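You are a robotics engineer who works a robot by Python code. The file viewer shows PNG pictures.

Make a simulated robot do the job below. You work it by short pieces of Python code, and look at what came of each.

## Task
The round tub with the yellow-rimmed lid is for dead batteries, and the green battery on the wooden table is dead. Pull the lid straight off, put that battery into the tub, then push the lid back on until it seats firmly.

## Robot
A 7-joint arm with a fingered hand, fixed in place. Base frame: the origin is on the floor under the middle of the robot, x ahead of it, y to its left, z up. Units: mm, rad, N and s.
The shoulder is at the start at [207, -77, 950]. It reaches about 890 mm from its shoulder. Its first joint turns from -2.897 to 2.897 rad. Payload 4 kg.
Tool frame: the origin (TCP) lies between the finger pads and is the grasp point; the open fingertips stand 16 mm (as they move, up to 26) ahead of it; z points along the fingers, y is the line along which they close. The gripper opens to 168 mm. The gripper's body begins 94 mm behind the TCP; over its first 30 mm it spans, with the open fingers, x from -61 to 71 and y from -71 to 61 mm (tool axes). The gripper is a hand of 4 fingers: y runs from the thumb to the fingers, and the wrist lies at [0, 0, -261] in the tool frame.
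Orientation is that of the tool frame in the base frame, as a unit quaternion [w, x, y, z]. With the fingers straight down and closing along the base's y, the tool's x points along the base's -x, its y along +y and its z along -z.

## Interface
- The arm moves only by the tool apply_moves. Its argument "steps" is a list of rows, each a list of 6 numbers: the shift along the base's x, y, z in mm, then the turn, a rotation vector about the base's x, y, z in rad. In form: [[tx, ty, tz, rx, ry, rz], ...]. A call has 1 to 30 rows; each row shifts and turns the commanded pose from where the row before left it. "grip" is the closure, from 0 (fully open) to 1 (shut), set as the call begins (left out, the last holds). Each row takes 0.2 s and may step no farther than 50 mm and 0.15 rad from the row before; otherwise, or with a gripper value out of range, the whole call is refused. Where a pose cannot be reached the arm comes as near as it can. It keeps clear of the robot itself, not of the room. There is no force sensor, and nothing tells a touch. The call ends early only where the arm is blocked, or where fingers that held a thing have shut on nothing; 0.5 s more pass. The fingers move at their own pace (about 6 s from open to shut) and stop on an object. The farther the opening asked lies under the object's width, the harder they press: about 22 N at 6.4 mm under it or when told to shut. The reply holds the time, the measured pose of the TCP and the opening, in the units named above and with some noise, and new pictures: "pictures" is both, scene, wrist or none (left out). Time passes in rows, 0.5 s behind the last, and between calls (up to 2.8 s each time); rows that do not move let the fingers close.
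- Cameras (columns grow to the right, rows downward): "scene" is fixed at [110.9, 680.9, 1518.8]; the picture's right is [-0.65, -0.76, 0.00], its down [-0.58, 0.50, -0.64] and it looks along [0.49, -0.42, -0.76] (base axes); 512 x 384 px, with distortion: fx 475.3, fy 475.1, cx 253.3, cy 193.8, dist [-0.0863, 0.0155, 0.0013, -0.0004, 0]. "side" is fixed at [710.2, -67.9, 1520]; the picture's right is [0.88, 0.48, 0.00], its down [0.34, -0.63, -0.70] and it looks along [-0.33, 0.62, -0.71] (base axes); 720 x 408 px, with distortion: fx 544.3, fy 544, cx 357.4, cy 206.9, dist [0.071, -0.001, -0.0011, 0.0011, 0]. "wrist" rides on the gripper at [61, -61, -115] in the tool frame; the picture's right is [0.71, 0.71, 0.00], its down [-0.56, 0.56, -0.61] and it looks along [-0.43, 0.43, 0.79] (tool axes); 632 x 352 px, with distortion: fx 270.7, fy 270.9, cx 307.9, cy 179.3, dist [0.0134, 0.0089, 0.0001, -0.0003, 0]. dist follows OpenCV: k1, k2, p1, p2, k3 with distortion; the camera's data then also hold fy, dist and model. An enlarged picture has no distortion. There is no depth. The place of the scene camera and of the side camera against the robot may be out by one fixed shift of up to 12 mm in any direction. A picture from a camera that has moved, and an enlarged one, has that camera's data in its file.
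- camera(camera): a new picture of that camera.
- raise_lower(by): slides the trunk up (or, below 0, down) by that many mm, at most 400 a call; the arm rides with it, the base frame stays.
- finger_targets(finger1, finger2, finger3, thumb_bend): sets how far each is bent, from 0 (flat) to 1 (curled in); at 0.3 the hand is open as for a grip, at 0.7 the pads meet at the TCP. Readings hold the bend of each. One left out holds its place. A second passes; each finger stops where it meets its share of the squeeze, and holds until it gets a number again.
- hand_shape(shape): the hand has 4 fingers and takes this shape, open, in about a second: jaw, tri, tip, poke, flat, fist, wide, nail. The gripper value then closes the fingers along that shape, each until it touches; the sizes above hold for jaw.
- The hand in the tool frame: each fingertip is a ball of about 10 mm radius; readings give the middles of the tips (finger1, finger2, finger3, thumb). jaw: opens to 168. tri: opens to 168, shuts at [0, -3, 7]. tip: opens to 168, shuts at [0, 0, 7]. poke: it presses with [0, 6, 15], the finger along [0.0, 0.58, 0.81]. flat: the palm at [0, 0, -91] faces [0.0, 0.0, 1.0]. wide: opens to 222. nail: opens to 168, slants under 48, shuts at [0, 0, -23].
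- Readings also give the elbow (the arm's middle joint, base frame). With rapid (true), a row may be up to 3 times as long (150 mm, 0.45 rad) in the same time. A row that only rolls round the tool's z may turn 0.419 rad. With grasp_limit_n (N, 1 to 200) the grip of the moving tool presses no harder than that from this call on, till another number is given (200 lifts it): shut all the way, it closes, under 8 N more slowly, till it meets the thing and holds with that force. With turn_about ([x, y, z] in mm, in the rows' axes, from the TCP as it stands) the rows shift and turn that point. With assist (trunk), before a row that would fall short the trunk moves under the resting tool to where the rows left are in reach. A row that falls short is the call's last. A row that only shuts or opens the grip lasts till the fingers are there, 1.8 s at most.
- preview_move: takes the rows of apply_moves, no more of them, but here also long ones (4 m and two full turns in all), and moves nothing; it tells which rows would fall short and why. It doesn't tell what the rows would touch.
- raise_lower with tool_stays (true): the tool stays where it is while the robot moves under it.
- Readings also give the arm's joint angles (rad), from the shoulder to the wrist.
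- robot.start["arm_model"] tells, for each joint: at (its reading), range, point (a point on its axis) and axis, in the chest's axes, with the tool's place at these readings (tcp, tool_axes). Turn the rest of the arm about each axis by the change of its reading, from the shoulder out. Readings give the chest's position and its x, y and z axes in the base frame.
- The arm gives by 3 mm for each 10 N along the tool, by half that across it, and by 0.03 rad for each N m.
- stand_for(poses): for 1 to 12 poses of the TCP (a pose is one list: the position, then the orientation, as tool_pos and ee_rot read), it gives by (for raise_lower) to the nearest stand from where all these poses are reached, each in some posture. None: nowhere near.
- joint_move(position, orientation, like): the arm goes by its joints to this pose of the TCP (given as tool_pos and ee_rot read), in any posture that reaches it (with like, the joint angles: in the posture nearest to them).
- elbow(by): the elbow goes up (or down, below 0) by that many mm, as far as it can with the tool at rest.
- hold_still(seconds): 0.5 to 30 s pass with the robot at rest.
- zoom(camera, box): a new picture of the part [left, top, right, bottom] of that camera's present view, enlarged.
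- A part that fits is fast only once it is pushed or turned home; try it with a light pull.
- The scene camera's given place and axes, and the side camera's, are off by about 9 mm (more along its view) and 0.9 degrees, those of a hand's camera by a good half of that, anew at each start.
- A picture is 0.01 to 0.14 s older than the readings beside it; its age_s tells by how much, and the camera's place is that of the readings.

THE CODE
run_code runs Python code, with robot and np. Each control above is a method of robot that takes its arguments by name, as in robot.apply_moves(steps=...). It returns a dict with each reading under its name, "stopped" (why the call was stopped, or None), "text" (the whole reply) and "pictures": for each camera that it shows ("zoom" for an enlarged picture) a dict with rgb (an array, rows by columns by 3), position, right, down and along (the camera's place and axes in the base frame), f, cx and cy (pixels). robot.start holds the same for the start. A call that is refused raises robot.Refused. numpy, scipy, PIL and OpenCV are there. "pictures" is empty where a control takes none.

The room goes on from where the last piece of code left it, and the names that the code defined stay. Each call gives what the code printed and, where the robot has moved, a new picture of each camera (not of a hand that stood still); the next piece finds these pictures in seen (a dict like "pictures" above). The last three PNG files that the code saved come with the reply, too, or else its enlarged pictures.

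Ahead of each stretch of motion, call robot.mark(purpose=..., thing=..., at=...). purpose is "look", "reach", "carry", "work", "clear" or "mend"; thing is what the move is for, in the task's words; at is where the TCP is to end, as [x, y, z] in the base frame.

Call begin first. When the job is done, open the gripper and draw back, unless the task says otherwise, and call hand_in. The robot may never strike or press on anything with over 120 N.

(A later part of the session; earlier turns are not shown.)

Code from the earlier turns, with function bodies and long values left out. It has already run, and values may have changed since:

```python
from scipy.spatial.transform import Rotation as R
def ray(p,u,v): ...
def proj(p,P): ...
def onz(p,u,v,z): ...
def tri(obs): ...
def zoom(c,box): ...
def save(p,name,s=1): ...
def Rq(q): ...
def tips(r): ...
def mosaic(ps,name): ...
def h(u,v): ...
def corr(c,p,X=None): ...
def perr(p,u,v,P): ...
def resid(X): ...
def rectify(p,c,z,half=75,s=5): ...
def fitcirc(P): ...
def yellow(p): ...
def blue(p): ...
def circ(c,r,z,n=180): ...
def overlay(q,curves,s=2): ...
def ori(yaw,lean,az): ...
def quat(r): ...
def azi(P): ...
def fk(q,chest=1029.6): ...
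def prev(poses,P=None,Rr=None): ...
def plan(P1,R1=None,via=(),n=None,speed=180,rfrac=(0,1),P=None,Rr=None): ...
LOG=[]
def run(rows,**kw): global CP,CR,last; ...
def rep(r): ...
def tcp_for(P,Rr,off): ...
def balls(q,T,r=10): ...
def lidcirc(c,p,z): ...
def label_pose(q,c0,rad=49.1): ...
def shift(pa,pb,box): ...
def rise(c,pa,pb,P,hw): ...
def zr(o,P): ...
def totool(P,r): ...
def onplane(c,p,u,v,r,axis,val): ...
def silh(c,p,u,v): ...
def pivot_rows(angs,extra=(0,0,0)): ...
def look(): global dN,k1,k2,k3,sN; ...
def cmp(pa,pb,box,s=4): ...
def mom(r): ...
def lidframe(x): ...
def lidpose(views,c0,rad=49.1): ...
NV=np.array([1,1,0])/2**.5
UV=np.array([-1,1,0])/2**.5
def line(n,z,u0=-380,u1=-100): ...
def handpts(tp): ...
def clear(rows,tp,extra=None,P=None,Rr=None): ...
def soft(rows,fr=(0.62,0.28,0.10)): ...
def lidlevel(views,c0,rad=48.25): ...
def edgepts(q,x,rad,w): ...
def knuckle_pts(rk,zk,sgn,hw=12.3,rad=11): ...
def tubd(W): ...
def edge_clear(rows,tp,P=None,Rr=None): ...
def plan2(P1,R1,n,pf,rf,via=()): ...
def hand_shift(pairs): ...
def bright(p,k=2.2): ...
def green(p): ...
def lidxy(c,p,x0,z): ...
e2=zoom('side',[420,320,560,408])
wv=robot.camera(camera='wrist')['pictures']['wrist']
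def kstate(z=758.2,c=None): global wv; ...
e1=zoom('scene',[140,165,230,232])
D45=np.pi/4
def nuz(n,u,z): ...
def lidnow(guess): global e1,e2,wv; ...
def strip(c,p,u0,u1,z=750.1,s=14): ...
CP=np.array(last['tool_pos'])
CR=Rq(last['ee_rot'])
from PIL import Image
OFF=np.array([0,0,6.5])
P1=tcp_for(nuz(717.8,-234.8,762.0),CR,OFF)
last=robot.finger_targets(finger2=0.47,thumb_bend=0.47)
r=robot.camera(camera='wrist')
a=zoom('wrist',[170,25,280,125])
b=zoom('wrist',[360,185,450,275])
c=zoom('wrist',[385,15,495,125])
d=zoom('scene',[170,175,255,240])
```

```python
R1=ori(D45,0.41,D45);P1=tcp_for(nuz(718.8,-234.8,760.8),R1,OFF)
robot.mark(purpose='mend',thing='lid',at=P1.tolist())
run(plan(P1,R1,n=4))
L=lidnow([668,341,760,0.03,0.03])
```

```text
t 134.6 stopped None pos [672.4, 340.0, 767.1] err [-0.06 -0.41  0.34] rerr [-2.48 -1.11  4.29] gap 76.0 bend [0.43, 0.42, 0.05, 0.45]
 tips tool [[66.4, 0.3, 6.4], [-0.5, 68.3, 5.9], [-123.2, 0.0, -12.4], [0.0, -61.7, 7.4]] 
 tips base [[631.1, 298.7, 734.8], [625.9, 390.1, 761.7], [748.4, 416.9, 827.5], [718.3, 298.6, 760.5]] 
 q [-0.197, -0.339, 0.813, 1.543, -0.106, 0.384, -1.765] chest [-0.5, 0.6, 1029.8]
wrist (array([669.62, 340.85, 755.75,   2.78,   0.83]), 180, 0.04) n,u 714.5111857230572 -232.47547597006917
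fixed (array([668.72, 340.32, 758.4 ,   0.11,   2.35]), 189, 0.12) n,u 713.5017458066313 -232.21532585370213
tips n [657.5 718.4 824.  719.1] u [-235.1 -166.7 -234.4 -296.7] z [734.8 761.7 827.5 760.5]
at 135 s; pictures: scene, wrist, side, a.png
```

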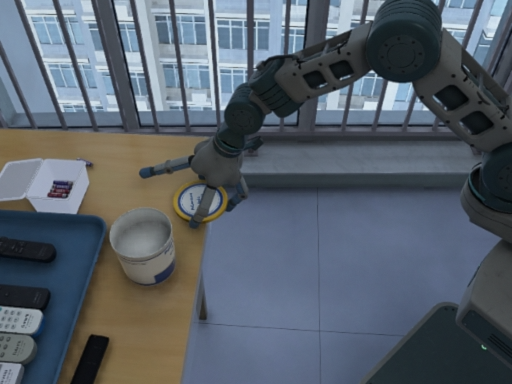

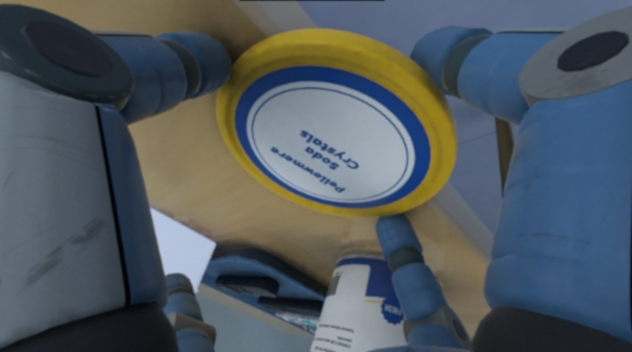

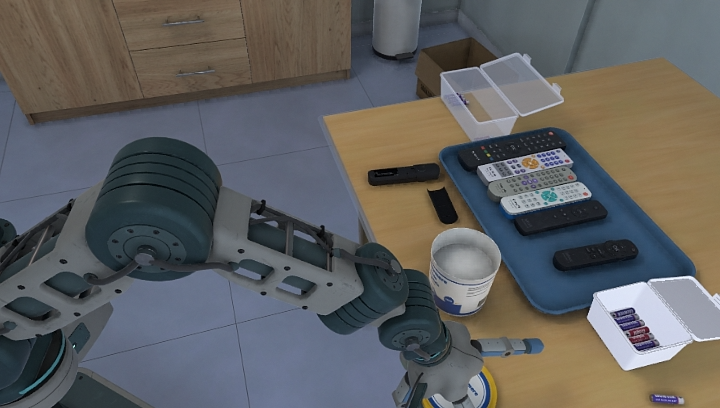

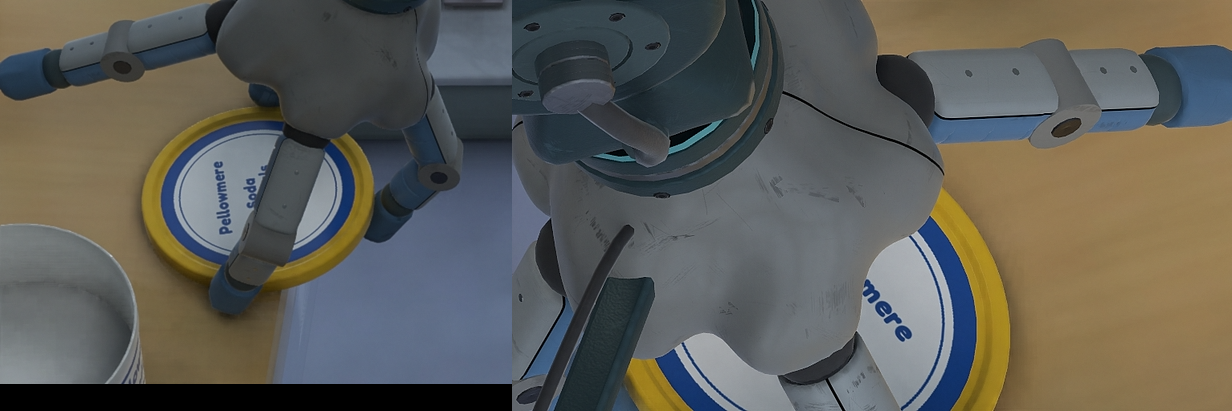

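```python
for l in LOG:
    if 'fingertips' not in l: continue
    T=tips(l);Rr=Rq(l['ee_rot']);zt=Rr.apply([0,0,1])
    print(l['time_s'],l.get('shape'),'lean %.2f'%np.arccos(-zt[2]),'span %.1f'%np.linalg.norm(T[1]-T[3]),'z',T[[1,3],2].round(1),'n',(T[[1,3]]@NV).round(1),'u',(T[[1,3]]@UV).round(1),l['bend'],[f[2] for f in l['fingertips']],l['stopped'])
```

```text
5] n [793.4 788.9] u [  -6.6 -132.8] [0.1, 0.44, 0.11, 0.45] [-7.0, 6.0, -6.0, 6.2] None
22.8 tip lean 0.20 span 116.9 z [820.4 822.1] n [794.6 789.2] u [ -11.6 -128.3] [0.14, 0.46, 0.15, 0.46] [-4.3, 6.9, -4.3, 5.6] None
24.6 fingers lean 0.21 span 116.9 z [821.2 822.5] n [793.  787.7] u [ -10.8 -127.5] [0.2, 0.47, 0.32, 0.46] [-0.2, 6.9, 7.6, 5.6] None
27.5 fingers lean 0.26 span 116.5 z [821.4 822.5] n [791.1 787.3] u [ -11.4 -127.9] [0.2, 0.47, 0.4, 0.46] [-0.2, 6.0, 8.1, 5.6] None
28.7 fingers lean 0.16 span 117.6 z [821.6 822.3] n [790.7 787.5] u [ -11.5 -129.1] [0.2, 0.47, 0.41, 0.46] [-0.2, 6.0, 9.0, 5.9] None
32.9 fingers lean 0.26 span 116.6 z [822.9 822.9] n [790.2 786.7] u [ -11.6 -128.1] [0.2, 0.47, 0.42, 0.46] [-0.2, 5.3, 9.5, 5.9] None
33.6 fingers lean 0.30 span 116.6 z [821.7 821.8] n [791.4 787.7] u [ -11.6 -128.1] [0.2, 0.47, 0.42, 0.46] [-0.2, 5.3, 7.5, 5.9] None
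35.1 fingers lean 0.31 span 116.6 z [821.3 821.8] n [791.4 788.2] u [ -11.7 -128.2] [0.2, 0.47, 0.39, 0.46] [-0.2, 5.3, 11.7, 5.9] None
37.1 tip lean 0.31 span 154.5 z [820.5 819.6] n [793.2 788.4] u [   8.1 -146.3] [0.05, 0.38, 0.04, 0.38] [-12.2, 6.4, -13.4, 7.9] None
39.2 tip lean 0.27 span 154.5 z [859.3 862.3] n [788.9 783.7] u [   9.4 -145. ] [0.05, 0.38, 0.04, 0.38] [-12.2, 6.4, -13.4, 7.9] None
40.5 tip lean 0.27 span 130.6 z [858.7 863.8] n [787.7 783.1] u [  -1.6 -132. ] [0.15, 0.43, 0.15, 0.44] [-3.5, 6.9, -3.8, 5.7] None
42.0 tip lean 0.27 span 130.6 z [880.2 885.3] n [787.  782.3] u [  -0.9 -131.4] [0.25, 0.43, 0.27, 0.45] [4.6, 6.9, 5.2, 5.7] None
45.7 tip lean 0.21 span 130.6 z [761.8 762.5] n [758.9 754.8] u [-173.1 -303.6] [0.27, 0.43, 0.27, 0.45] [4.7, 6.9, 5.2, 5.7] None
48.0 tip lean 0.21 span 143.8 z [787.  784.6] n [760.2 755.4] u [-166.4 -310.1] [0.05, 0.4, 0.05, 0.39] [-13.1, 5.5, -12.1, 7.3] None
52.3 tip lean 0.27 span 73.0 z [783.7 784.3] n [752.2 749.9] u [84.9 12. ] [0.04, 0.57, 0.04, 0.58] [-13.1, 7.4, -11.9, 6.9] None
53.4 tip lean 0.26 span 73.0 z [761.8 762.5] n [750.  749.9] u [88.7 15.7] [0.04, 0.57, 0.04, 0.58] [-13.1, 7.4, -11.9, 6.9] None
54.7 tip lean 0.27 span 56.5 z [764.2 763.9] n [750.1 749.1] u [79.5 23.1] [0.12, 0.61, 0.11, 0.6] [-6.0, 5.5, -5.9, 5.8] None
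55.8 tip lean 0.27 span 48.6 z [779.8 779.7] n [749.5 748. ] u [74.  25.5] [0.05, 0.63, 0.05, 0.63] [-12.9, 6.9, -12.4, 6.8] stopped in row 3: the held thing left the tool; the commanded pose is now the measured one
57.3 tip lean 0.18 span 48.6 z [885.9 882.1] n [751.5 736.2] u [78.3 32.3] [0.05, 0.63, 0.04, 0.63] [-12.8, 6.9, -12.6, 6.8] None
63.7 nail lean 0.13 span 44.1 z [908.  902.8] n [760.  719.6] u [43.8 60.8] [0.05, 0.72, 0.05, 0.48] [-12.8, -23.0, -12.6, -22.6] None
68.3 nail lean 0.20 span 62.6 z [778.3 777.3] n [767.2 740.5] u [78.3 21.7] [0.05, 0.65, 0.05, 0.45] [-12.8, -22.6, -12.6, -21.8] None
69.4 nail lean 0.20 span 62.6 z [763.  761.8] n [763.5 736.7] u [78.  21.4] [0.05, 0.65, 0.05, 0.45] [-12.8, -22.6, -12.6, -21.8] None
71.7 nail lean 0.20 span 21.4 z [764.5 764.1] n [754.7 745.3] u [60.8 41.6] [0.12, 0.77, 0.13, 0.58] [-5.3, -23.9, -6.1, -23.7] None
73.8 nail lean 0.20 span 35.8 z [762.2 760.9] n [760.8 745.5] u [62.4 30. ] [0.05, 0.74, 0.05, 0.52] [-12.8, -24.0, -11.7, -22.9] None
75.6 nail lean 0.20 span 23.3 z [761.8 760.3] n [757.9 747.8] u [57.8 36.8] [0.17, 0.76, 0.16, 0.57] [-1.5, -23.9, -1.3, -22.6] None
76.4 nail lean 0.20 span 23.3 z [774.1 772.6] n [755.5 745.5] u [58.3 37.3] [0.17, 0.76, 0.17, 0.57] [-1.5, -23.9, -2.2, -22.6] None
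80.2 nail lean 0.23 span 23.3 z [859.1 857.7] n [793.  789.4] u [-59. -82.] [0.17, 0.76, 0.17, 0.57] [-1.5, -23.9, -2.2, -22.6] None
82.6 nail lean 0.23 span 42.8 z [881.8 881.7] n [794.1 787.1] u [-49.2 -91.4] [0.05, 0.72, 0.05, 0.49] [-13.2, -23.1, -11.9, -23.4] None
83.7 nail lean 0.23 span 42.8 z [908.9 908.8] n [789.7 782.7] u [ -73.2 -115.4] [0.05, 0.72, 0.05, 0.49] [-13.2, -23.1, -11.9, -23.4] None
87.6 tip lean 0.21 span 143.7 z [776.8 775.8] n [761.1 755.5] u [-167.2 -310.8] [0.04, 0.4, 0.04, 0.4] [-13.2, 6.4, -12.8, 6.6] None
88.5 tip lean 0.21 span 143.7 z [763.2 762.2] n [759.7 754.2] u [-165.6 -309.2] [0.04, 0.4, 0.04, 0.4] [-13.2, 6.4, -12.8, 6.6] None
90.3 tip lean 0.21 span 130.0 z [762.1 762. ] n [760.4 754.4] u [-173.3 -303.2] [0.2, 0.44, 0.22, 0.44] [1.6, 7.8, 1.1, 7.2] None
91.2 tip lean 0.21 span 109.7 z [774.6 773.5] n [758.1 754.2] u [-184.6 -294.3] [0.18, 0.49, 0.17, 0.48] [-0.6, 6.2, -1.7, 6.9] stopped in row 2: the held thing left the tool; the commanded pose is now the measured one
93.4 tip lean 0.10 span 112.1 z [779.4 771.5] n [730.5 647.8] u [-196.7 -271.9] [0.04, 0.48, 0.05, 0.48] [-13.1, 7.0, -12.0, 6.9] None
96.6 fingers lean 0.10 span 194.1 z [763.8 746.6] n [765.2 622. ] u [-162.3 -292.3] [0.3, 0.24, 0.24, 0.3] [6.6, 3.0, 3.0, 5.9] None
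98.5 fingers lean 0.10 span 193.0 z [764.8 749.2] n [762.3 620.3] u [-164.7 -294.5] [0.3, 0.25, 0.29, 0.3] [6.6, 4.4, 5.3, 5.9] None
100.1 fingers lean 0.10 span 189.9 z [763.8 749.2] n [760.9 620.3] u [-167.7 -294.5] [0.3, 0.28, 0.32, 0.3] [6.6, 5.3, 6.2, 5.9] None
103.2 fingers lean 0.10 span 194.1 z [778.6 761.2] n [764.4 621.2] u [-164.  -293.9] [0.3, 0.24, 0.35, 0.3] [6.6, 2.1, 6.8, 5.9] None
106.7 jaw lean 0.01 span 187.4 z [768.6 768.6] n [712.6 713.4] u [-133.7 -321.1] [0.3, 0.3, 0.3, 0.3] [6.6, 5.3, 7.2, 5.9] None
108.8 jaw lean 0.01 span 187.4 z [767.7 767.7] n [678.9 680.1] u [-133.8 -321.2] [0.3, 0.3, 0.3, 0.3] [6.6, 5.3, 7.2, 5.9] None
109.8 jaw lean 0.01 span 187.4 z [766.6 766.6] n [673.6 674.9] u [-133.7 -321.1] [0.3, 0.3, 0.3, 0.3] [6.6, 5.3, 7.2, 5.9] None
113.0 tip lean 0.15 span 139.9 z [759.2 757.7] n [680.7 680.7] u [-158.8 -298.7] [0.04, 0.41, 0.05, 0.41] [-12.9, 5.4, -12.1, 7.4] None
114.4 tip lean 0.15 span 121.2 z [761.1 761.5] n [681.8 681.8] u [-169.1 -290.3] [0.15, 0.45, 0.16, 0.46] [-1.4, 6.4, -2.0, 5.9] None
115.5 tip lean 0.15 span 106.4 z [773.7 773.2] n [704.6 704. ] u [-175.4 -281.8] [0.07, 0.5, 0.08, 0.49] [-10.1, 6.1, -9.7, 6.3] stopped in row 4: the held thing left the tool; the commanded pose is now the measured one
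118.8 tip lean 0.25 span 110.3 z [763.1 764.3] n [748.6 748.9] u [-179.1 -289.4] [0.04, 0.48, 0.05, 0.48] [-13.4, 7.3, -12.4, 6.1] None
121.3 tip lean 0.53 span 139.9 z [763.9 765.1] n [715.8 715.6] u [-165.7 -305.6] [0.04, 0.41, 0.05, 0.42] [-13.4, 6.9, -12.4, 5.7] None
122.6 fingers lean 0.53 span 139.9 z [763.8 765. ] n [715.8 715.6] u [-165.7 -305.6] [0.2, 0.41, 0.05, 0.42] [2.4, 6.9, -12.4, 5.7] None
123.5 fingers lean 0.53 span 139.9 z [763.7 765.1] n [715.8 715.6] u [-165.7 -305.6] [0.16, 0.41, 0.05, 0.42] [-1.3, 6.9, -12.4, 5.7] None
124.4 fingers lean 0.53 span 139.9 z [763.7 765.1] n [715.8 715.6] u [-165.7 -305.6] [0.16, 0.41, 0.05, 0.42] [-1.8, 6.9, -12.4, 5.7] None
125.3 fingers lean 0.53 span 139.9 z [763.7 765.1] n [715.8 715.6] u [-165.7 -305.6] [0.15, 0.41, 0.05, 0.42] [-1.8, 6.9, -12.4, 5.7] None
126.6 fingers lean 0.53 span 139.9 z [763.7 765.1] n [715.8 715.5] u [-165.7 -305.6] [0.21, 0.41, 0.05, 0.42] [2.5, 6.9, -12.4, 5.7] None
127.5 fingers lean 0.53 span 139.9 z [763.9 765. ] n [715.6 715.7] u [-165.7 -305.6] [0.27, 0.41, 0.05, 0.42] [5.6, 6.9, -12.4, 5.7] None
128.8 fingers lean 0.53 span 139.9 z [763.9 765. ] n [715.6 715.7] u [-165.7 -305.6] [0.33, 0.41, 0.05, 0.42] [7.5, 6.9, -12.4, 5.7] None
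130.1 fingers lean 0.53 span 139.9 z [763.9 765. ] n [715.8 715.6] u [-165.7 -305.6] [0.38, 0.41, 0.05, 0.42] [8.3, 6.9, -12.4, 5.7] None
131.4 fingers lean 0.53 span 139.9 z [763.7 765.1] n [715.8 715.6] u [-165.7 -305.6] [0.42, 0.41, 0.05, 0.42] [6.7, 6.9, -12.4, 5.7] None
132.3 fingers lean 0.53 span 139.9 z [762.5 763.5] n [717.5 717.3] u [-166.5 -306.4] [0.44, 0.41, 0.05, 0.42] [6.8, 6.9, -12.4, 5.7] None
133.3 fingers lean 0.53 span 127.8 z [763.5 764.1] n [717.6 718.2] u [-166.4 -294.2] [0.44, 0.41, 0.05, 0.47] [6.8, 6.2, -12.4, 5.9] None
134.6 fingers lean 0.41 span 130.0 z [761.7 760.5] n [718.4 719.1] u [-166.7 -296.7] [0.43, 0.42, 0.05, 0.45] [6.4, 5.9, -12.4, 7.4] None
at 135 s; pictures: none, as the robot has not moved
```

```python
R1=ori(D45,0.78,D45);P1=tcp_for(nuz(705.5,-234.8,761.0),R1,OFF)
rows=plan(P1,R1,n=8)
print(robot.preview_move(steps=rows)['text'])
am=robot.start['arm_model'];print([j['range'] for j in am['joints']] if 'joints' in am else am)
def slant(r):
    b=np.array([47,-94.]);e=np.array([r,7.]);D=np.linalg.norm(e-b)
    a0=np.arctan2(e[0]-b[0],e[1]-b[1])+np.arccos((51.6**2+D*D-60.5**2)/(2*51.6*D));k=b+51.6*np.array([np.sin(a0),np.cos(a0)])
    return np.arctan2(k[0]-e[0],e[1]-k[1])
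for r_ in (66,55,45,40,35): print(r_,slant(r_))
cam=P1+R1.apply([62,-62,-120]);print('cam',cam@NV,cam@UV,cam[2]);w=P1+R1.apply([0,0,-261]);print('wrist',w,w@NV,w@UV)
```

```text
every row is in reach
fingertips at the last pose, as now bent (base frame): [[632.0, 298.0, 715.0], [617.0, 379.0, 762.0], [718.0, 384.0, 862.0], [709.0, 288.0, 761.0]]
{'at': [0.47962, -0.99955, -0.18047, 1.75231, -0.41434, 1.56975, -0.63652], 'range': [[-2.86234, 2.86234], [-2.35619, 2.35619], [-1.46608, 2.05949], [0.03491, 2.56563], [-1.46608, 1.46608], [-2.00713, 2.00713], [-3.00197, 3.00197]], 'point': [[60.0, 0.0, -159.7], [207.3, -76.6, -79.7], [207.3, -76.6, 0.1], [197.1, -82.5, 264.5], [380.7, 22.6, 300.3], [425.2, 82.9, 300.2], [425.2, 82.9, 230.2]], 'axis': [[0.0, 0.0, -1.0], [0.0, 0.0, -1.0], [-0.4968, 0.8679, 0.0], [-0.4968, 0.8679, 0.0], [-0.0008, -0.0004, -1.0], [-0.8041, 0.5944, 0.0004], [-0.0002, 0.0004, -1.0]], 'slides': [False, False, False, False, False, False, False], 'tcp': [425.2, 83.0, 39.4], 'tool_axes': [[-1.0, 0.0, 0.0002], [0.0, 1.0, 0.0004], [-0.0002, 0.0004, -1.0]]}
66 0.19157322865525261
55 0.32695805110924664
45 0.431364770924037
40 0.47659385408564175
35 0.516745451126239
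cam 572.4585141143868 -296.8 807.3272385681277
wrist [531.87 199.81 951.17] 517.3727553638902 -234.79999999999998
at 135 s; pictures: scene, wrist, side
```

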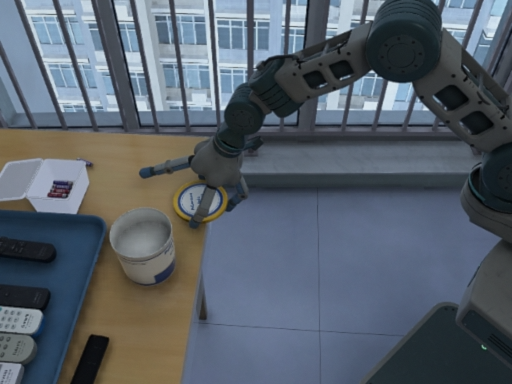

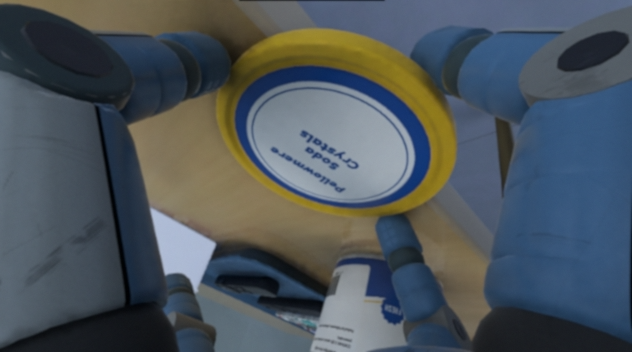

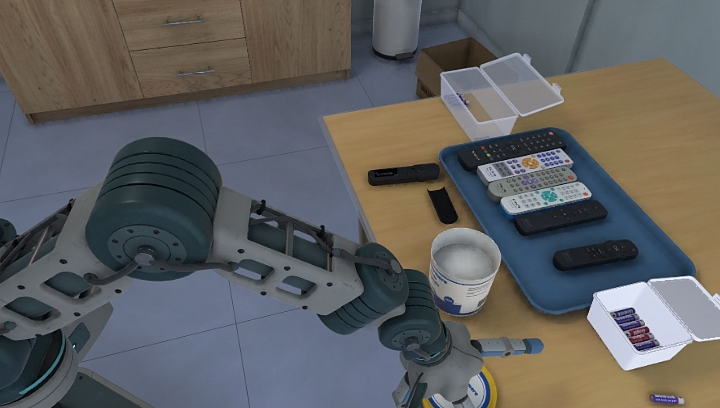

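```python
R1=ori(D45,0.61,D45);P1=tcp_for(nuz(711.5,-234.8,761.0),R1,OFF)
robot.mark(purpose='mend',thing='lid',at=P1.tolist())
run(plan(P1,R1,n=5))
L=lidnow([664.5,336,758.3])
```

```text
t 136.1 stopped None pos [666.7, 333.9, 767.2] err [ 0.2  -0.54  0.87] rerr [2.69 3.92 1.62] gap 73.7 bend [0.44, 0.42, 0.05, 0.45]
 tips tool [[64.0, 0.1, 7.1], [-0.5, 68.3, 5.9], [-123.2, 0.0, -12.4], [0.0, -61.7, 7.4]] 
 tips base [[632.3, 299.8, 724.8], [621.0, 384.8, 763.0], [733.3, 400.2, 847.9], [713.4, 293.4, 760.8]] 
 q [-0.119, -0.403, 0.75, 1.789, -0.155, 0.012, -1.785] chest [-0.5, 0.8, 1029.8]
wrist (array([666.07, 337.09, 757.13,   4.02,  -1.01]), 126, 0.03) n,u 709.3437020303335 -232.6219454675241
fixed (array([663.9 , 335.43, 758.3 ,   0.96,   3.14]), 173, 0.1) n,u 706.6279086091474 -232.26242915637442
tips n [659.1 711.2 801.5 711.9] u [-235.1 -167.  -235.6 -297. ] z [724.8 763.  847.9 760.8]
at 136 s; pictures: scene, wrist, side, a.png
```

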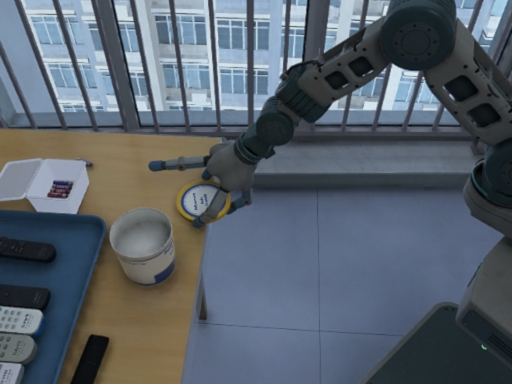

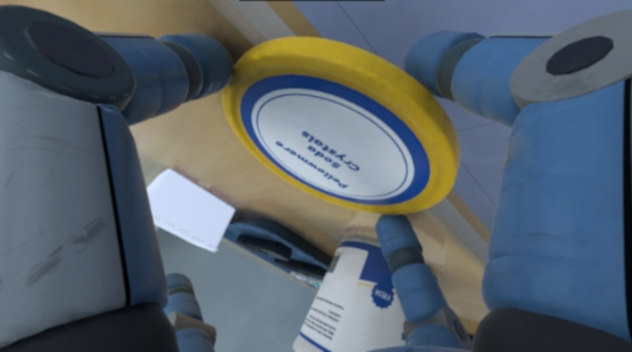

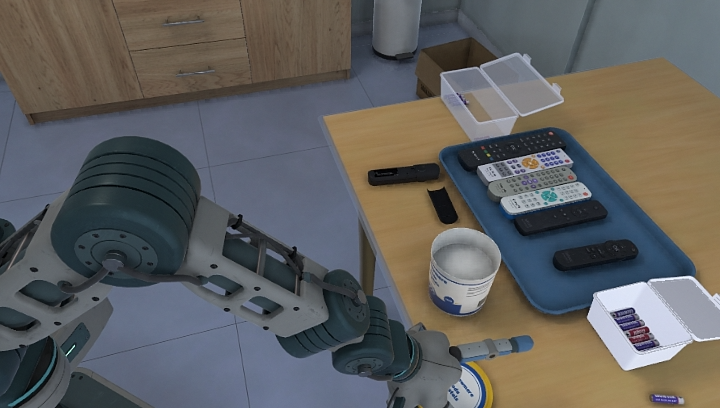

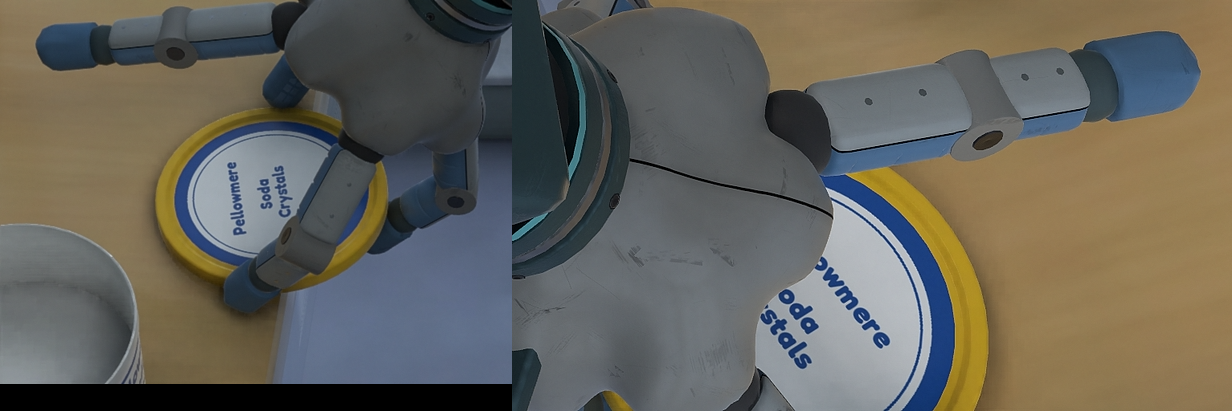

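```python
R1=ori(D45,0.78,D45);P1=tcp_for(nuz(706.5,-234.8,761.0),R1,OFF)
robot.mark(purpose='mend',thing='lid',at=P1.tolist())
run(plan(P1,R1,n=4))
for i in range(3):
    last=robot.finger_targets(finger1=0.51);LOG.append(last)
    print(last['time_s'],last['bend'],last['fingertips'])
    if last['bend'][0]>=0.495: break
L=lidnow([660.5,332,758.3])
```

```text
t 137.4 stopped None pos [666.0, 329.1, 767.3] err [ 3.63 -1.21  1.68] rerr [0.51 1.12 0.17] gap 70.9 bend [0.44, 0.41, 0.05, 0.47]
 tips tool [[64.0, 0.1, 7.1], [-0.6, 70.7, 6.1], [-123.2, 0.0, -12.4], [0.0, -57.5, 5.7]] 
 tips base [[637.2, 300.5, 717.3], [619.3, 382.4, 763.5], [721.9, 384.8, 862.7], [709.5, 291.3, 763.2]] 
 q [-0.058, -0.45, 0.763, 1.932, -0.204, -0.309, -1.833] chest [-0.6, 0.6, 1029.8]
138.6 [0.51, 0.42, 0.05, 0.46] [[49.5, -0.5, 6.9], [0.0, 66.9, 6.0], [-123.2, 0.0, -12.4], [-0.1, -59.8, 7.1]]
wrist (array([664.81, 331.81, 755.98,   3.49,  -2.34]), 113, 0.05) n,u 704.7170566990637 -235.46538126529774
fixed (array([662.59, 331.31, 758.15,  -5.03,   0.27]), 161, 0.09) n,u 702.7969800435267 -234.2532509361936
tips n [673.2 707.6 782.1 708.5] u [-238.7 -171.3 -238.1 -297.9] z [727.6 763.2 863.  762.4]
at 139 s; pictures: scene, wrist, side, a.png
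```

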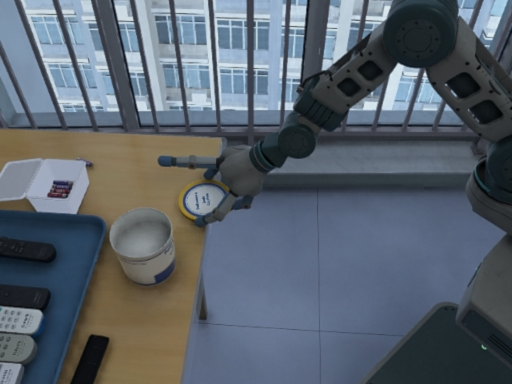

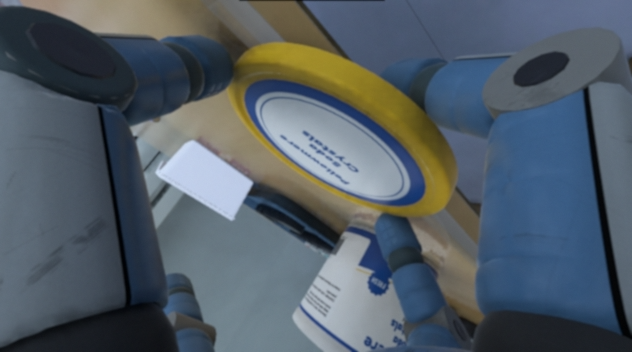

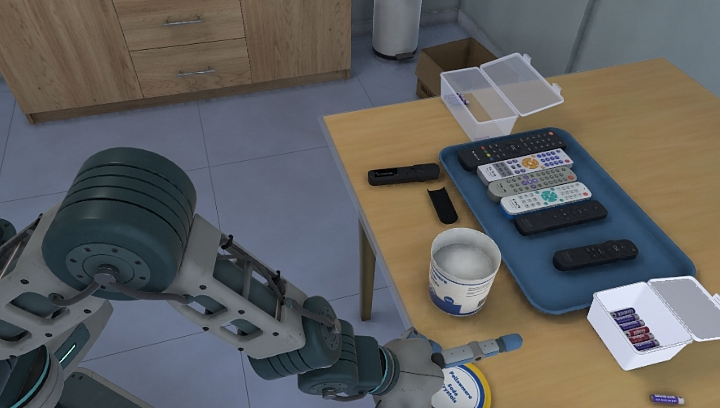

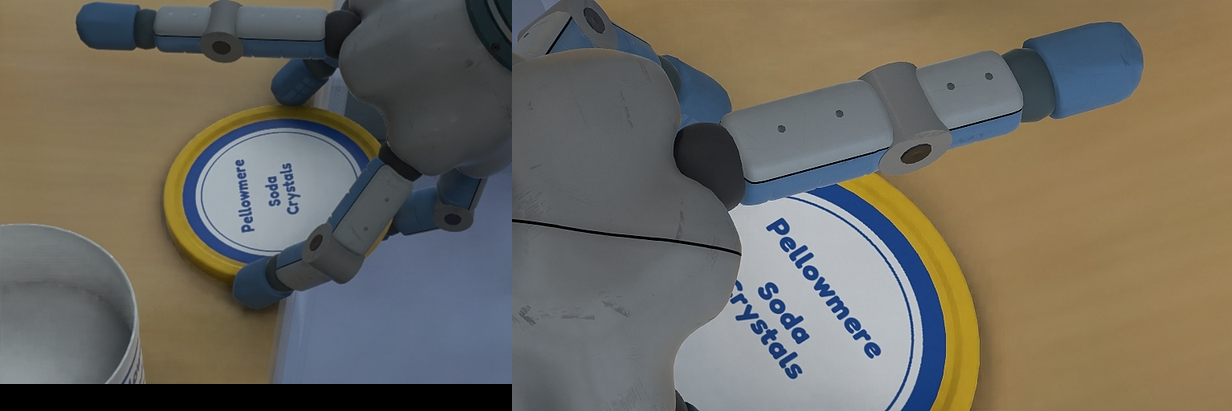

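```python
last=robot.finger_targets(finger2=0.405,thumb_bend=0.415);LOG.append(last);print(last['time_s'],last['bend'],last['fingertips'],last['tool_pos'])
ft=np.array(last['fingertips'])
if ft[1,1]-ft[3,1]>136 and ft[0,0]<53:
    R1=ori(D45,0.60,D45);P1=tcp_for(nuz(706.5,-234.5,763.2),R1,OFF)
    robot.mark(purpose='mend',thing='lid',at=P1.tolist())
    run(plan(P1,R1,n=5))
    L=lidnow([663.5,332,764,0.07,0.07])
else: L=lidnow([662.5,331.3,758.3])
```

```text
139.6 [0.51, 0.4, 0.05, 0.41] [[49.5, -0.5, 6.9], [0.2, 73.0, 6.8], [-123.2, 0.0, -12.4], [0.1, -71.0, 7.0]] [664.0, 329.6, 766.7]
t 141.1 stopped None pos [664.9, 329.5, 769.4] err [ 2.11 -1.66  0.84] rerr [-4.75  0.4  -0.47] gap 71.6 bend [0.51, 0.4, 0.05, 0.41]
 tips tool [[49.5, -0.5, 6.9], [0.3, 73.3, 7.2], [-123.2, 0.0, -12.4], [0.1, -71.0, 7.0]] 
 tips base [[639.1, 302.9, 735.9], [615.8, 384.0, 763.0], [731.9, 396.8, 848.9], [717.8, 282.0, 763.8]] 
 q [-0.119, -0.408, 0.737, 1.803, -0.143, 0.019, -1.785] chest [-0.3, 0.8, 1029.8]
wrist (array([665.42, 333.51, 761.12,  60.38,  62.51]), 112, 0.04) n,u 706.349287009031 -234.6957036127227
fixed (array([663.82, 332.72, 763.11,  53.73,  64.84]), 159, 0.1) n,u 704.6606831761894 -234.12438071309617
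tips n [666.1 707.  798.1 707. ] u [-237.7 -163.9 -237.  -308.2] z [735.9 763.  848.9 763.8]
at 141 s; pictures: scene, wrist, side, a.png
```

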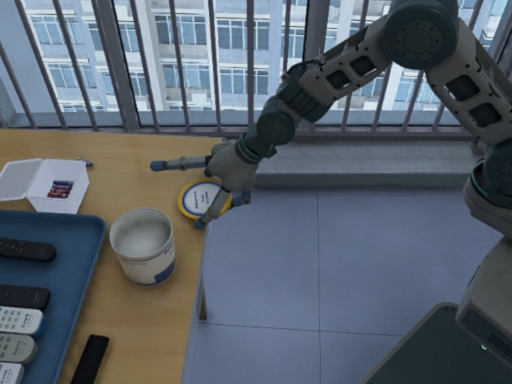

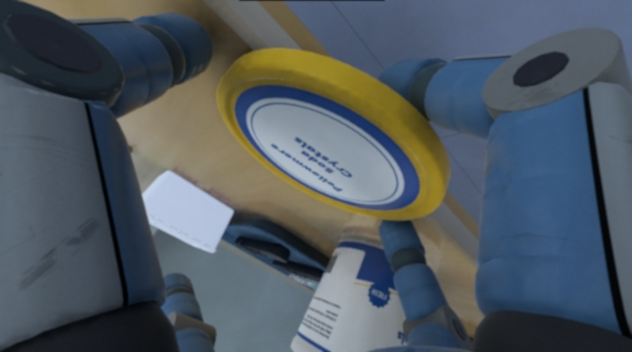

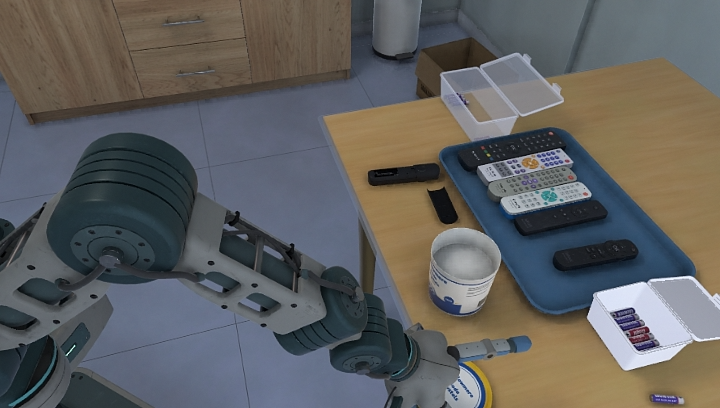

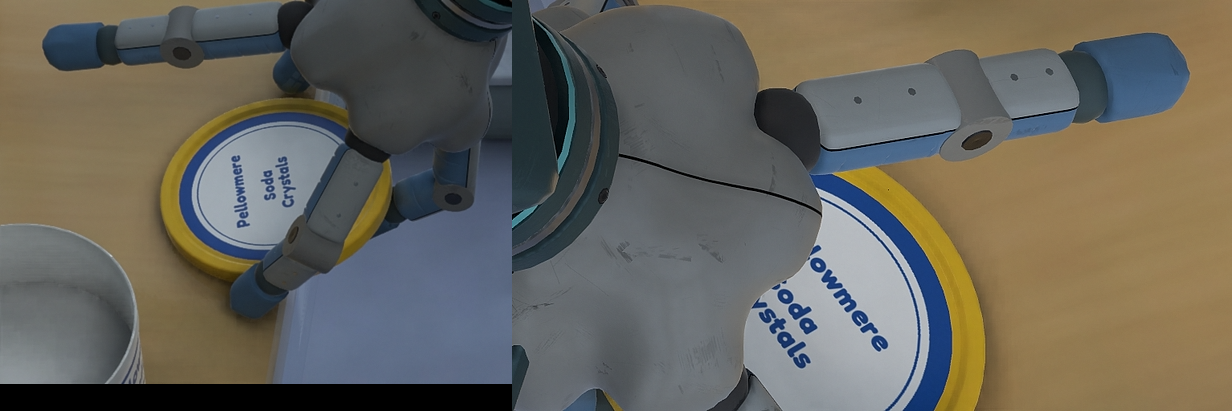

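```python
last=robot.finger_targets(finger1=0.528);LOG.append(last);print(last['time_s'],last['bend'],last['fingertips'],last['tool_pos'])
R1=ori(D45,0.55,D45);P1=tcp_for(nuz(706.5,-234.0,763.2),R1,OFF)
robot.mark(purpose='mend',thing='lid',at=P1.tolist())
run(plan(P1,R1,n=2))
L=lidnow([665.5,334.5,765.5,0.09,0.09])
```

```text
142.0 [0.52, 0.4, 0.05, 0.41] [[47.4, 0.3, 7.4], [0.3, 73.3, 7.2], [-123.2, 0.0, -12.4], [0.1, -71.0, 7.0]] [664.6, 329.3, 769.7]
t 142.9 stopped None pos [663.3, 331.2, 768.6] err [ 0.67 -0.51 -0.14] rerr [-0.08 -0.39  1.37] gap 70.4 bend [0.52, 0.4, 0.05, 0.41]
 tips tool [[47.4, 0.3, 7.4], [0.3, 73.3, 7.2], [-123.2, 0.0, -12.4], [0.1, -71.0, 7.0]] 
 tips base [[637.3, 305.5, 737.5], [613.9, 385.4, 762.3], [732.9, 401.0, 843.6], [716.1, 283.6, 762.6]] 
 q [-0.133, -0.398, 0.74, 1.765, -0.133, 0.099, -1.778] chest [-0.3, 0.7, 1029.8]
wrist (array([666.03, 335.04, 761.47,  75.49,  81.12]), 110, 0.04) n,u 707.8591656081419 -234.0480825422568
fixed (array([664.35, 334.05, 764.51,  72.  ,  82.97]), 160, 0.1) n,u 705.9724590677788 -233.5536164611393
tips n [666.7 706.6 801.8 706.9] u [-234.6 -161.5 -234.7 -305.8] z [737.5 762.3 843.6 762.6]
at 143 s; pictures: scene, wrist, side, a.png
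```

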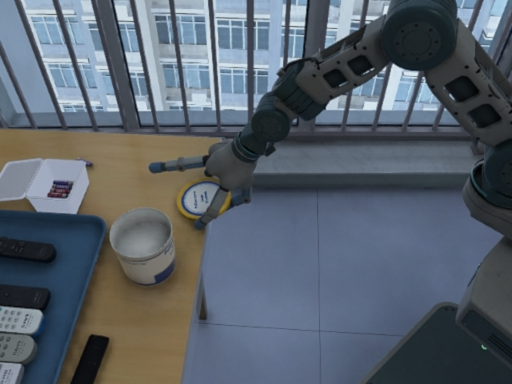

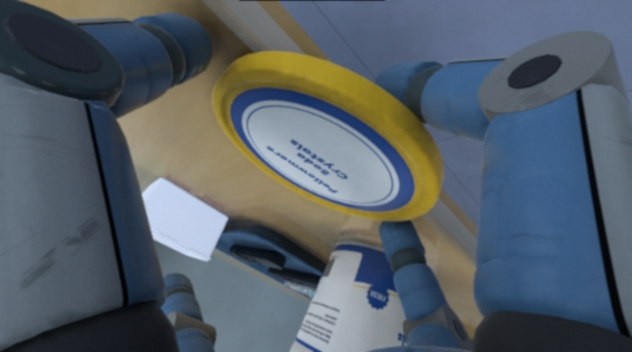

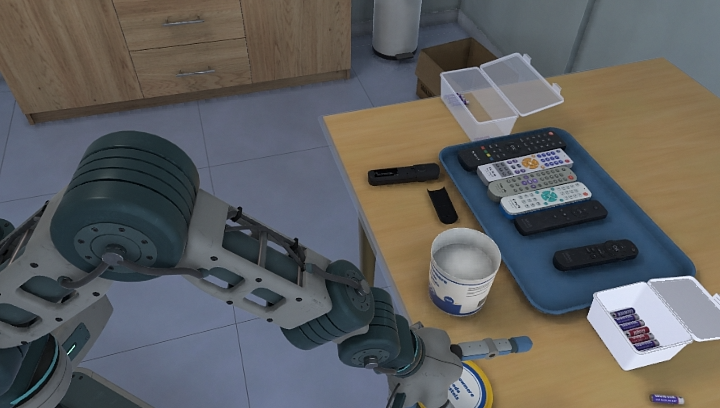

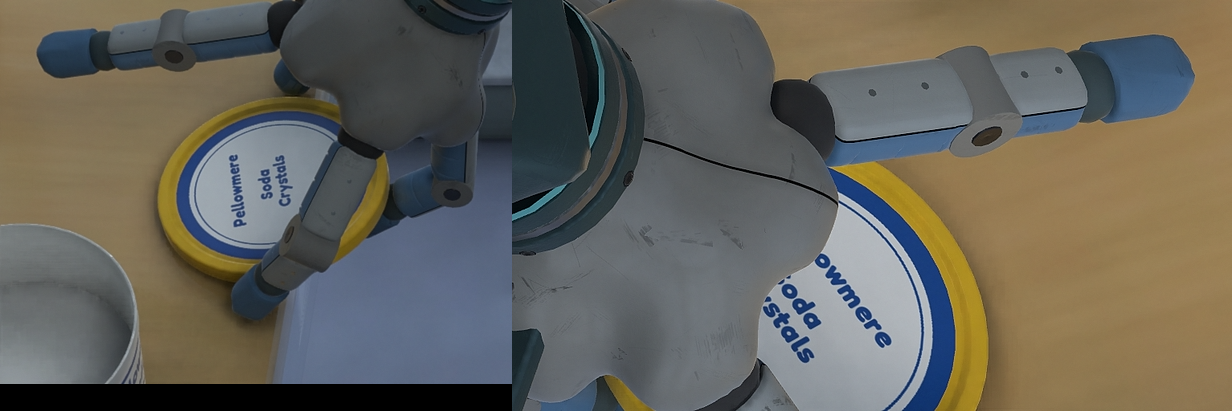

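```python
robot.mark(purpose='reach',thing='lid',at=CP.tolist())
last=robot.finger_targets(finger2=0.47,thumb_bend=0.47);LOG.append(last);print(last['time_s'],last['bend'],last['fingertips'],last['tool_pos'])
L=lidnow([664.5,334,764.5,0.075,0.08])
a=zoom('wrist',[165,25,275,125]);b=zoom('wrist',[350,185,440,275]);mosaic([a,b],'b.png')
```

```text
143.8 [0.52, 0.4, 0.05, 0.48] [[47.4, 0.3, 7.4], [0.3, 73.3, 7.2], [-123.2, 0.0, -12.4], [0.4, -56.8, 6.6]] [663.5, 331.2, 768.6]
wrist (array([662.22, 339.11, 761.71,  67.66,  85.44]), 114, 0.04) n,u 708.0461447708342 -228.4791879929996
fixed (array([660.48, 338.42, 764.58,  65.17,  88.72]), 169, 0.1) n,u 706.327860859443 -227.73041957662
tips n [666.9 706.7 801.7 706.6] u [-234.8 -161.7 -234.7 -291.8] z [737.4 762.2 843.8 762.8]
at 144 s; pictures: scene, wrist, side, a.png, b.png
```

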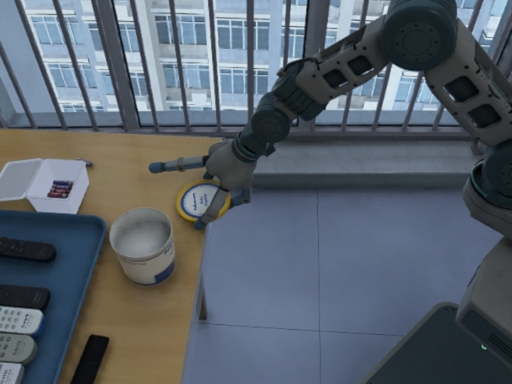

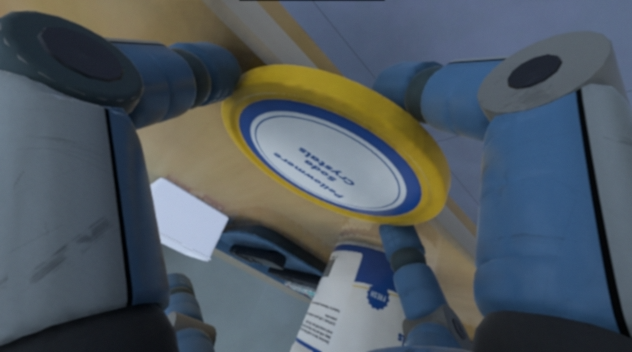

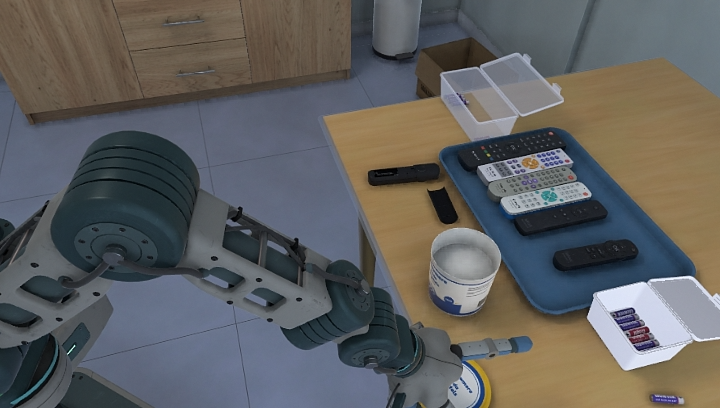

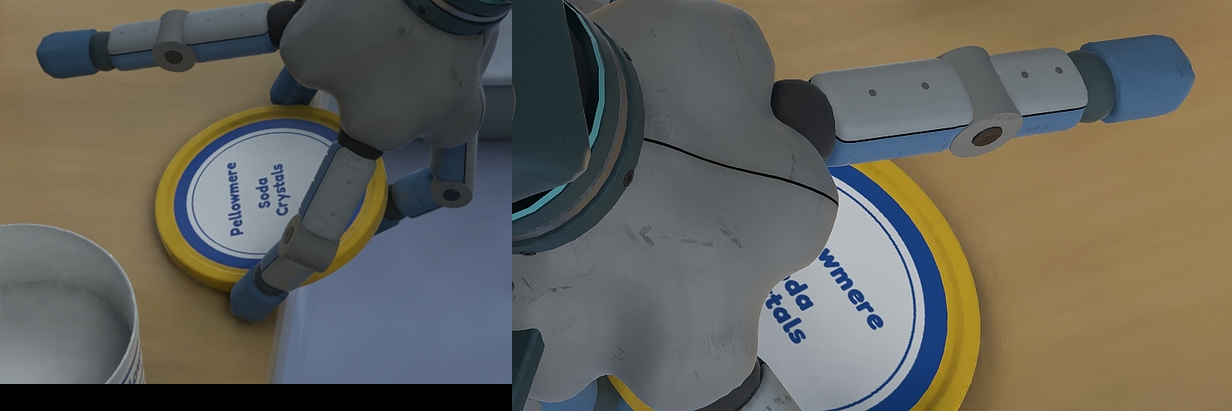

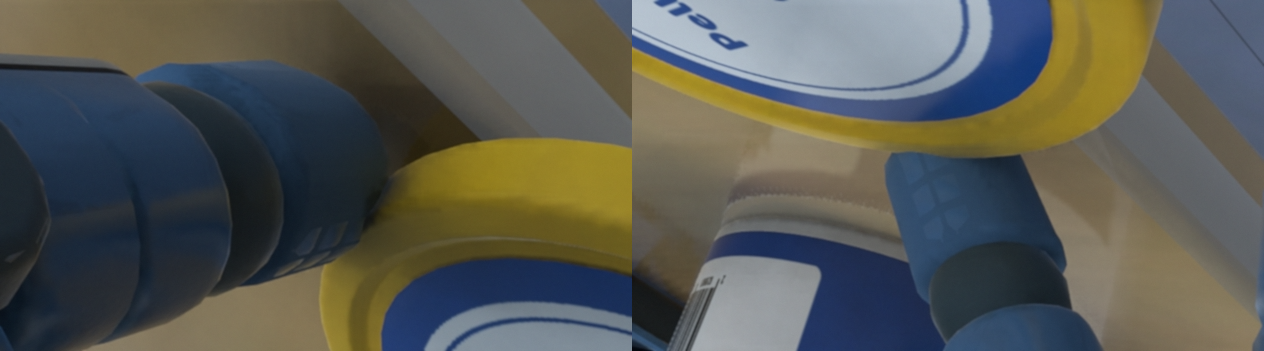

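```python
last=robot.finger_targets(finger2=0.50,thumb_bend=0.49);LOG.append(last);print(last['time_s'],last['bend'],last['fingertips'],last['tool_pos'])
ft=np.array(last['fingertips'])
if 126<ft[1,1]-ft[3,1]<132:
    R1=ori(D45,0.60,D45);P1=tcp_for(nuz(709,-234.0,793),R1,OFF)
    robot.mark(purpose='carry',thing='lid',at=P1.tolist())
    run(plan(P1,R1,n=5))
    L=lidnow([663,339,794.5,0.04,0.05])
else: L=lidnow([661,338,764.5,0.07,0.08])
```

```text
144.7 [0.52, 0.38, 0.05, 0.5] [[47.4, 0.3, 7.4], [-0.1, 76.6, 5.9], [-123.2, 0.0, -12.4], [-0.8, -52.8, 6.9]] [663.5, 331.2, 768.6]
t 146.2 stopped None pos [664.5, 332.0, 797.9] err [ 0.29 -1.28 -0.46] rerr [-4.45  4.66  0.53] gap 56.0 bend [0.52, 0.38, 0.05, 0.5]
 tips tool [[47.4, 0.3, 7.4], [0.5, 77.6, 6.5], [-123.2, 0.0, -12.4], [0.4, -52.3, 6.9]] 
 tips base [[639.4, 307.3, 765.3], [611.9, 389.1, 792.2], [731.8, 399.3, 877.1], [704.0, 297.5, 791.9]] 
 q [-0.119, -0.41, 0.66, 1.806, -0.143, 0.094, -1.77] chest [-0.3, 0.8, 1029.8]
wrist (array([659.89, 344.88, 791.78,  41.16,  48.89]), 114, 0.04) n,u 710.4818829941402 -222.74613105430998
fixed (array([658.76, 342.88, 793.7 ,  36.81,  53.25]), 180, 0.09) n,u 708.2675289259694 -223.36055808308004
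tips n [669.5 707.8 799.8 708.2] u [-234.8 -157.5 -235.1 -287.4] z [765.3 792.2 877.1 791.9]
at 146 s; pictures: scene, wrist, side, a.png
```

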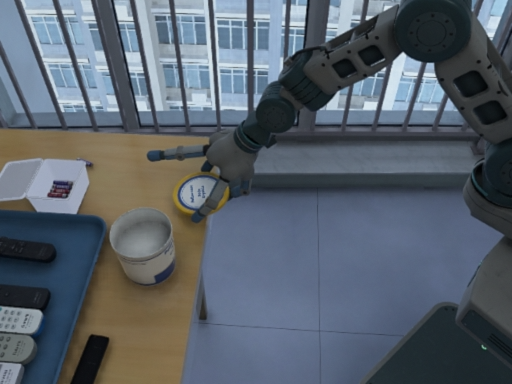

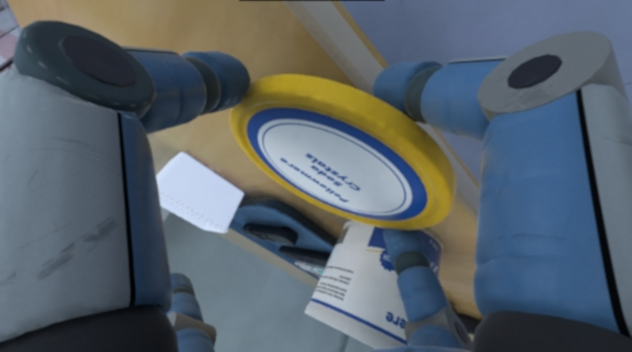

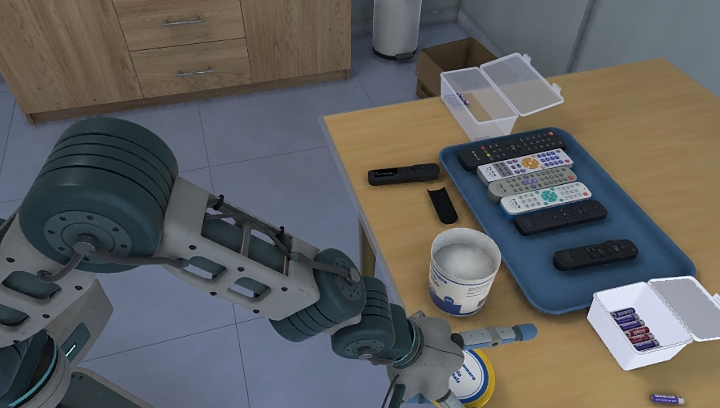

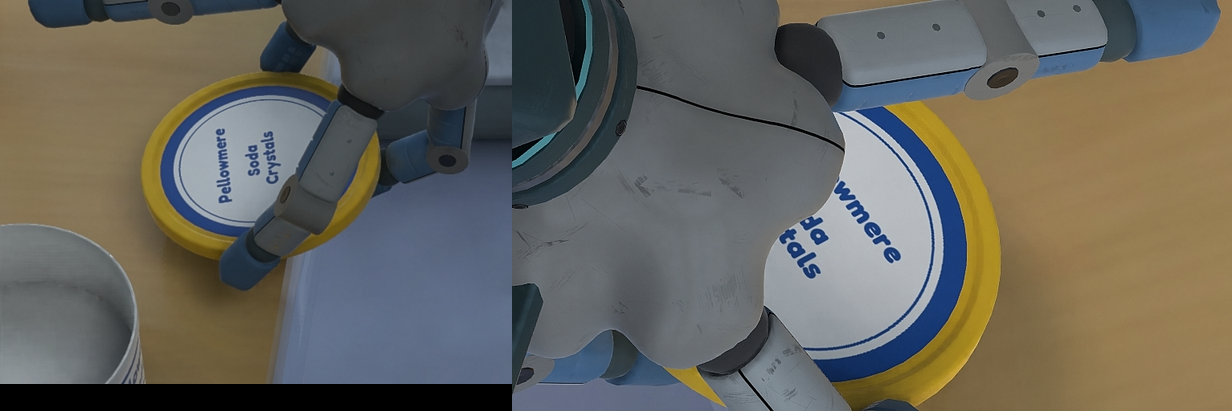

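```python
def align(nx,ny):
    n=np.array([nx/1000,ny/1000,1.]);n/=np.linalg.norm(n);ax=np.cross(n,[0,0,1]);return R.from_rotvec(ax/np.linalg.norm(ax)*np.arcsin(np.linalg.norm(ax)))
LOFF=CR.inv().apply(L[:3]-CP);print('LOFF',LOFF)
RL=align(39,51)*CR
P1=tcp_for(nuz(742,-219,808),RL,LOFF)
rows=plan(P1,RL,n=4)
print(clear(rows,last['fingertips']))
robot.mark(purpose='carry',thing='lid',at=P1.tolist())
run(rows)
last=robot.finger_targets(finger1=0.1);LOG.append(last);print(last['time_s'],last['bend'],last['fingertips'],last['tool_pos'])
def lidair(g):
    global e1,e2,wv
    g=np.array(g,float)
    def box(c,hw,W,H):
        u,v=np.array(proj(corr(c,seen[c]),g[:3])).ravel()[:2];return [int(max(0,u-hw)),int(max(0,v-hw*0.8)),int(min(W,u+hw)),int(min(H,v+hw*0.8))]
    e1=zoom('scene',box('scene',55,512,384));e2=zoom('side',box('side',65,720,408));wv=robot.camera(camera='wrist')['pictures']['wrist']
    w=lidpose([('wrist',wv)],g-np.r_[0,0,2,0,0][:len(g)],48.25);print('wrist',w)
    f=lidpose([('scene',e1),('side',e2)],np.r_[w[0][:3]+[-1,-1,2],w[0][3:]/1000],48.25);print('fixed',f,'n,u',f[0][:3]@NV,f[0][:3]@UV)
    mosaic([e1,e2],'a.png');return f[0],w[0]
L,Lw=lidair(nuz(742,-219,808))
```

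```text
LOFF [ 0.21 10.64  5.51]
[49, 41, 34, 30]
t 147.3 stopped None pos [685.4, 359.1, 812.0] err [ 0.6  -0.89 -0.38] rerr [-5.64  1.22 -1.22] gap 56.0 bend [0.52, 0.38, 0.05, 0.5]
 tips tool [[47.4, 0.3, 7.4], [0.5, 77.6, 6.5], [-123.2, 0.0, -12.4], [0.4, -52.3, 6.9]] 
 tips base [[661.7, 336.2, 777.1], [633.1, 416.6, 807.0], [749.3, 422.2, 897.2], [725.1, 324.9, 806.0]] 
 q [-0.141, -0.398, 0.698, 1.716, -0.155, 0.084, -1.751] chest [-0.3, 0.9, 1029.8]
148.5 [0.42, 0.39, 0.05, 0.49] [[68.5, -0.6, 6.8], [-0.6, 75.1, 7.5], [-123.2, 0.0, -12.4], [0.2, -54.8, 6.7]] [685.5, 358.6, 812.0]
wrist (array([682.73, 369.2 , 806.94,  -0.32,  -1.6 ]), 114, 0.03)
fixed (array([681.22, 368.11, 807.45,  -7.19,   1.92]), 177, 0.08) n,u 741.9881587443858 -221.40662855781488
at 148 s; pictures: scene, wrist, side, a.png
```

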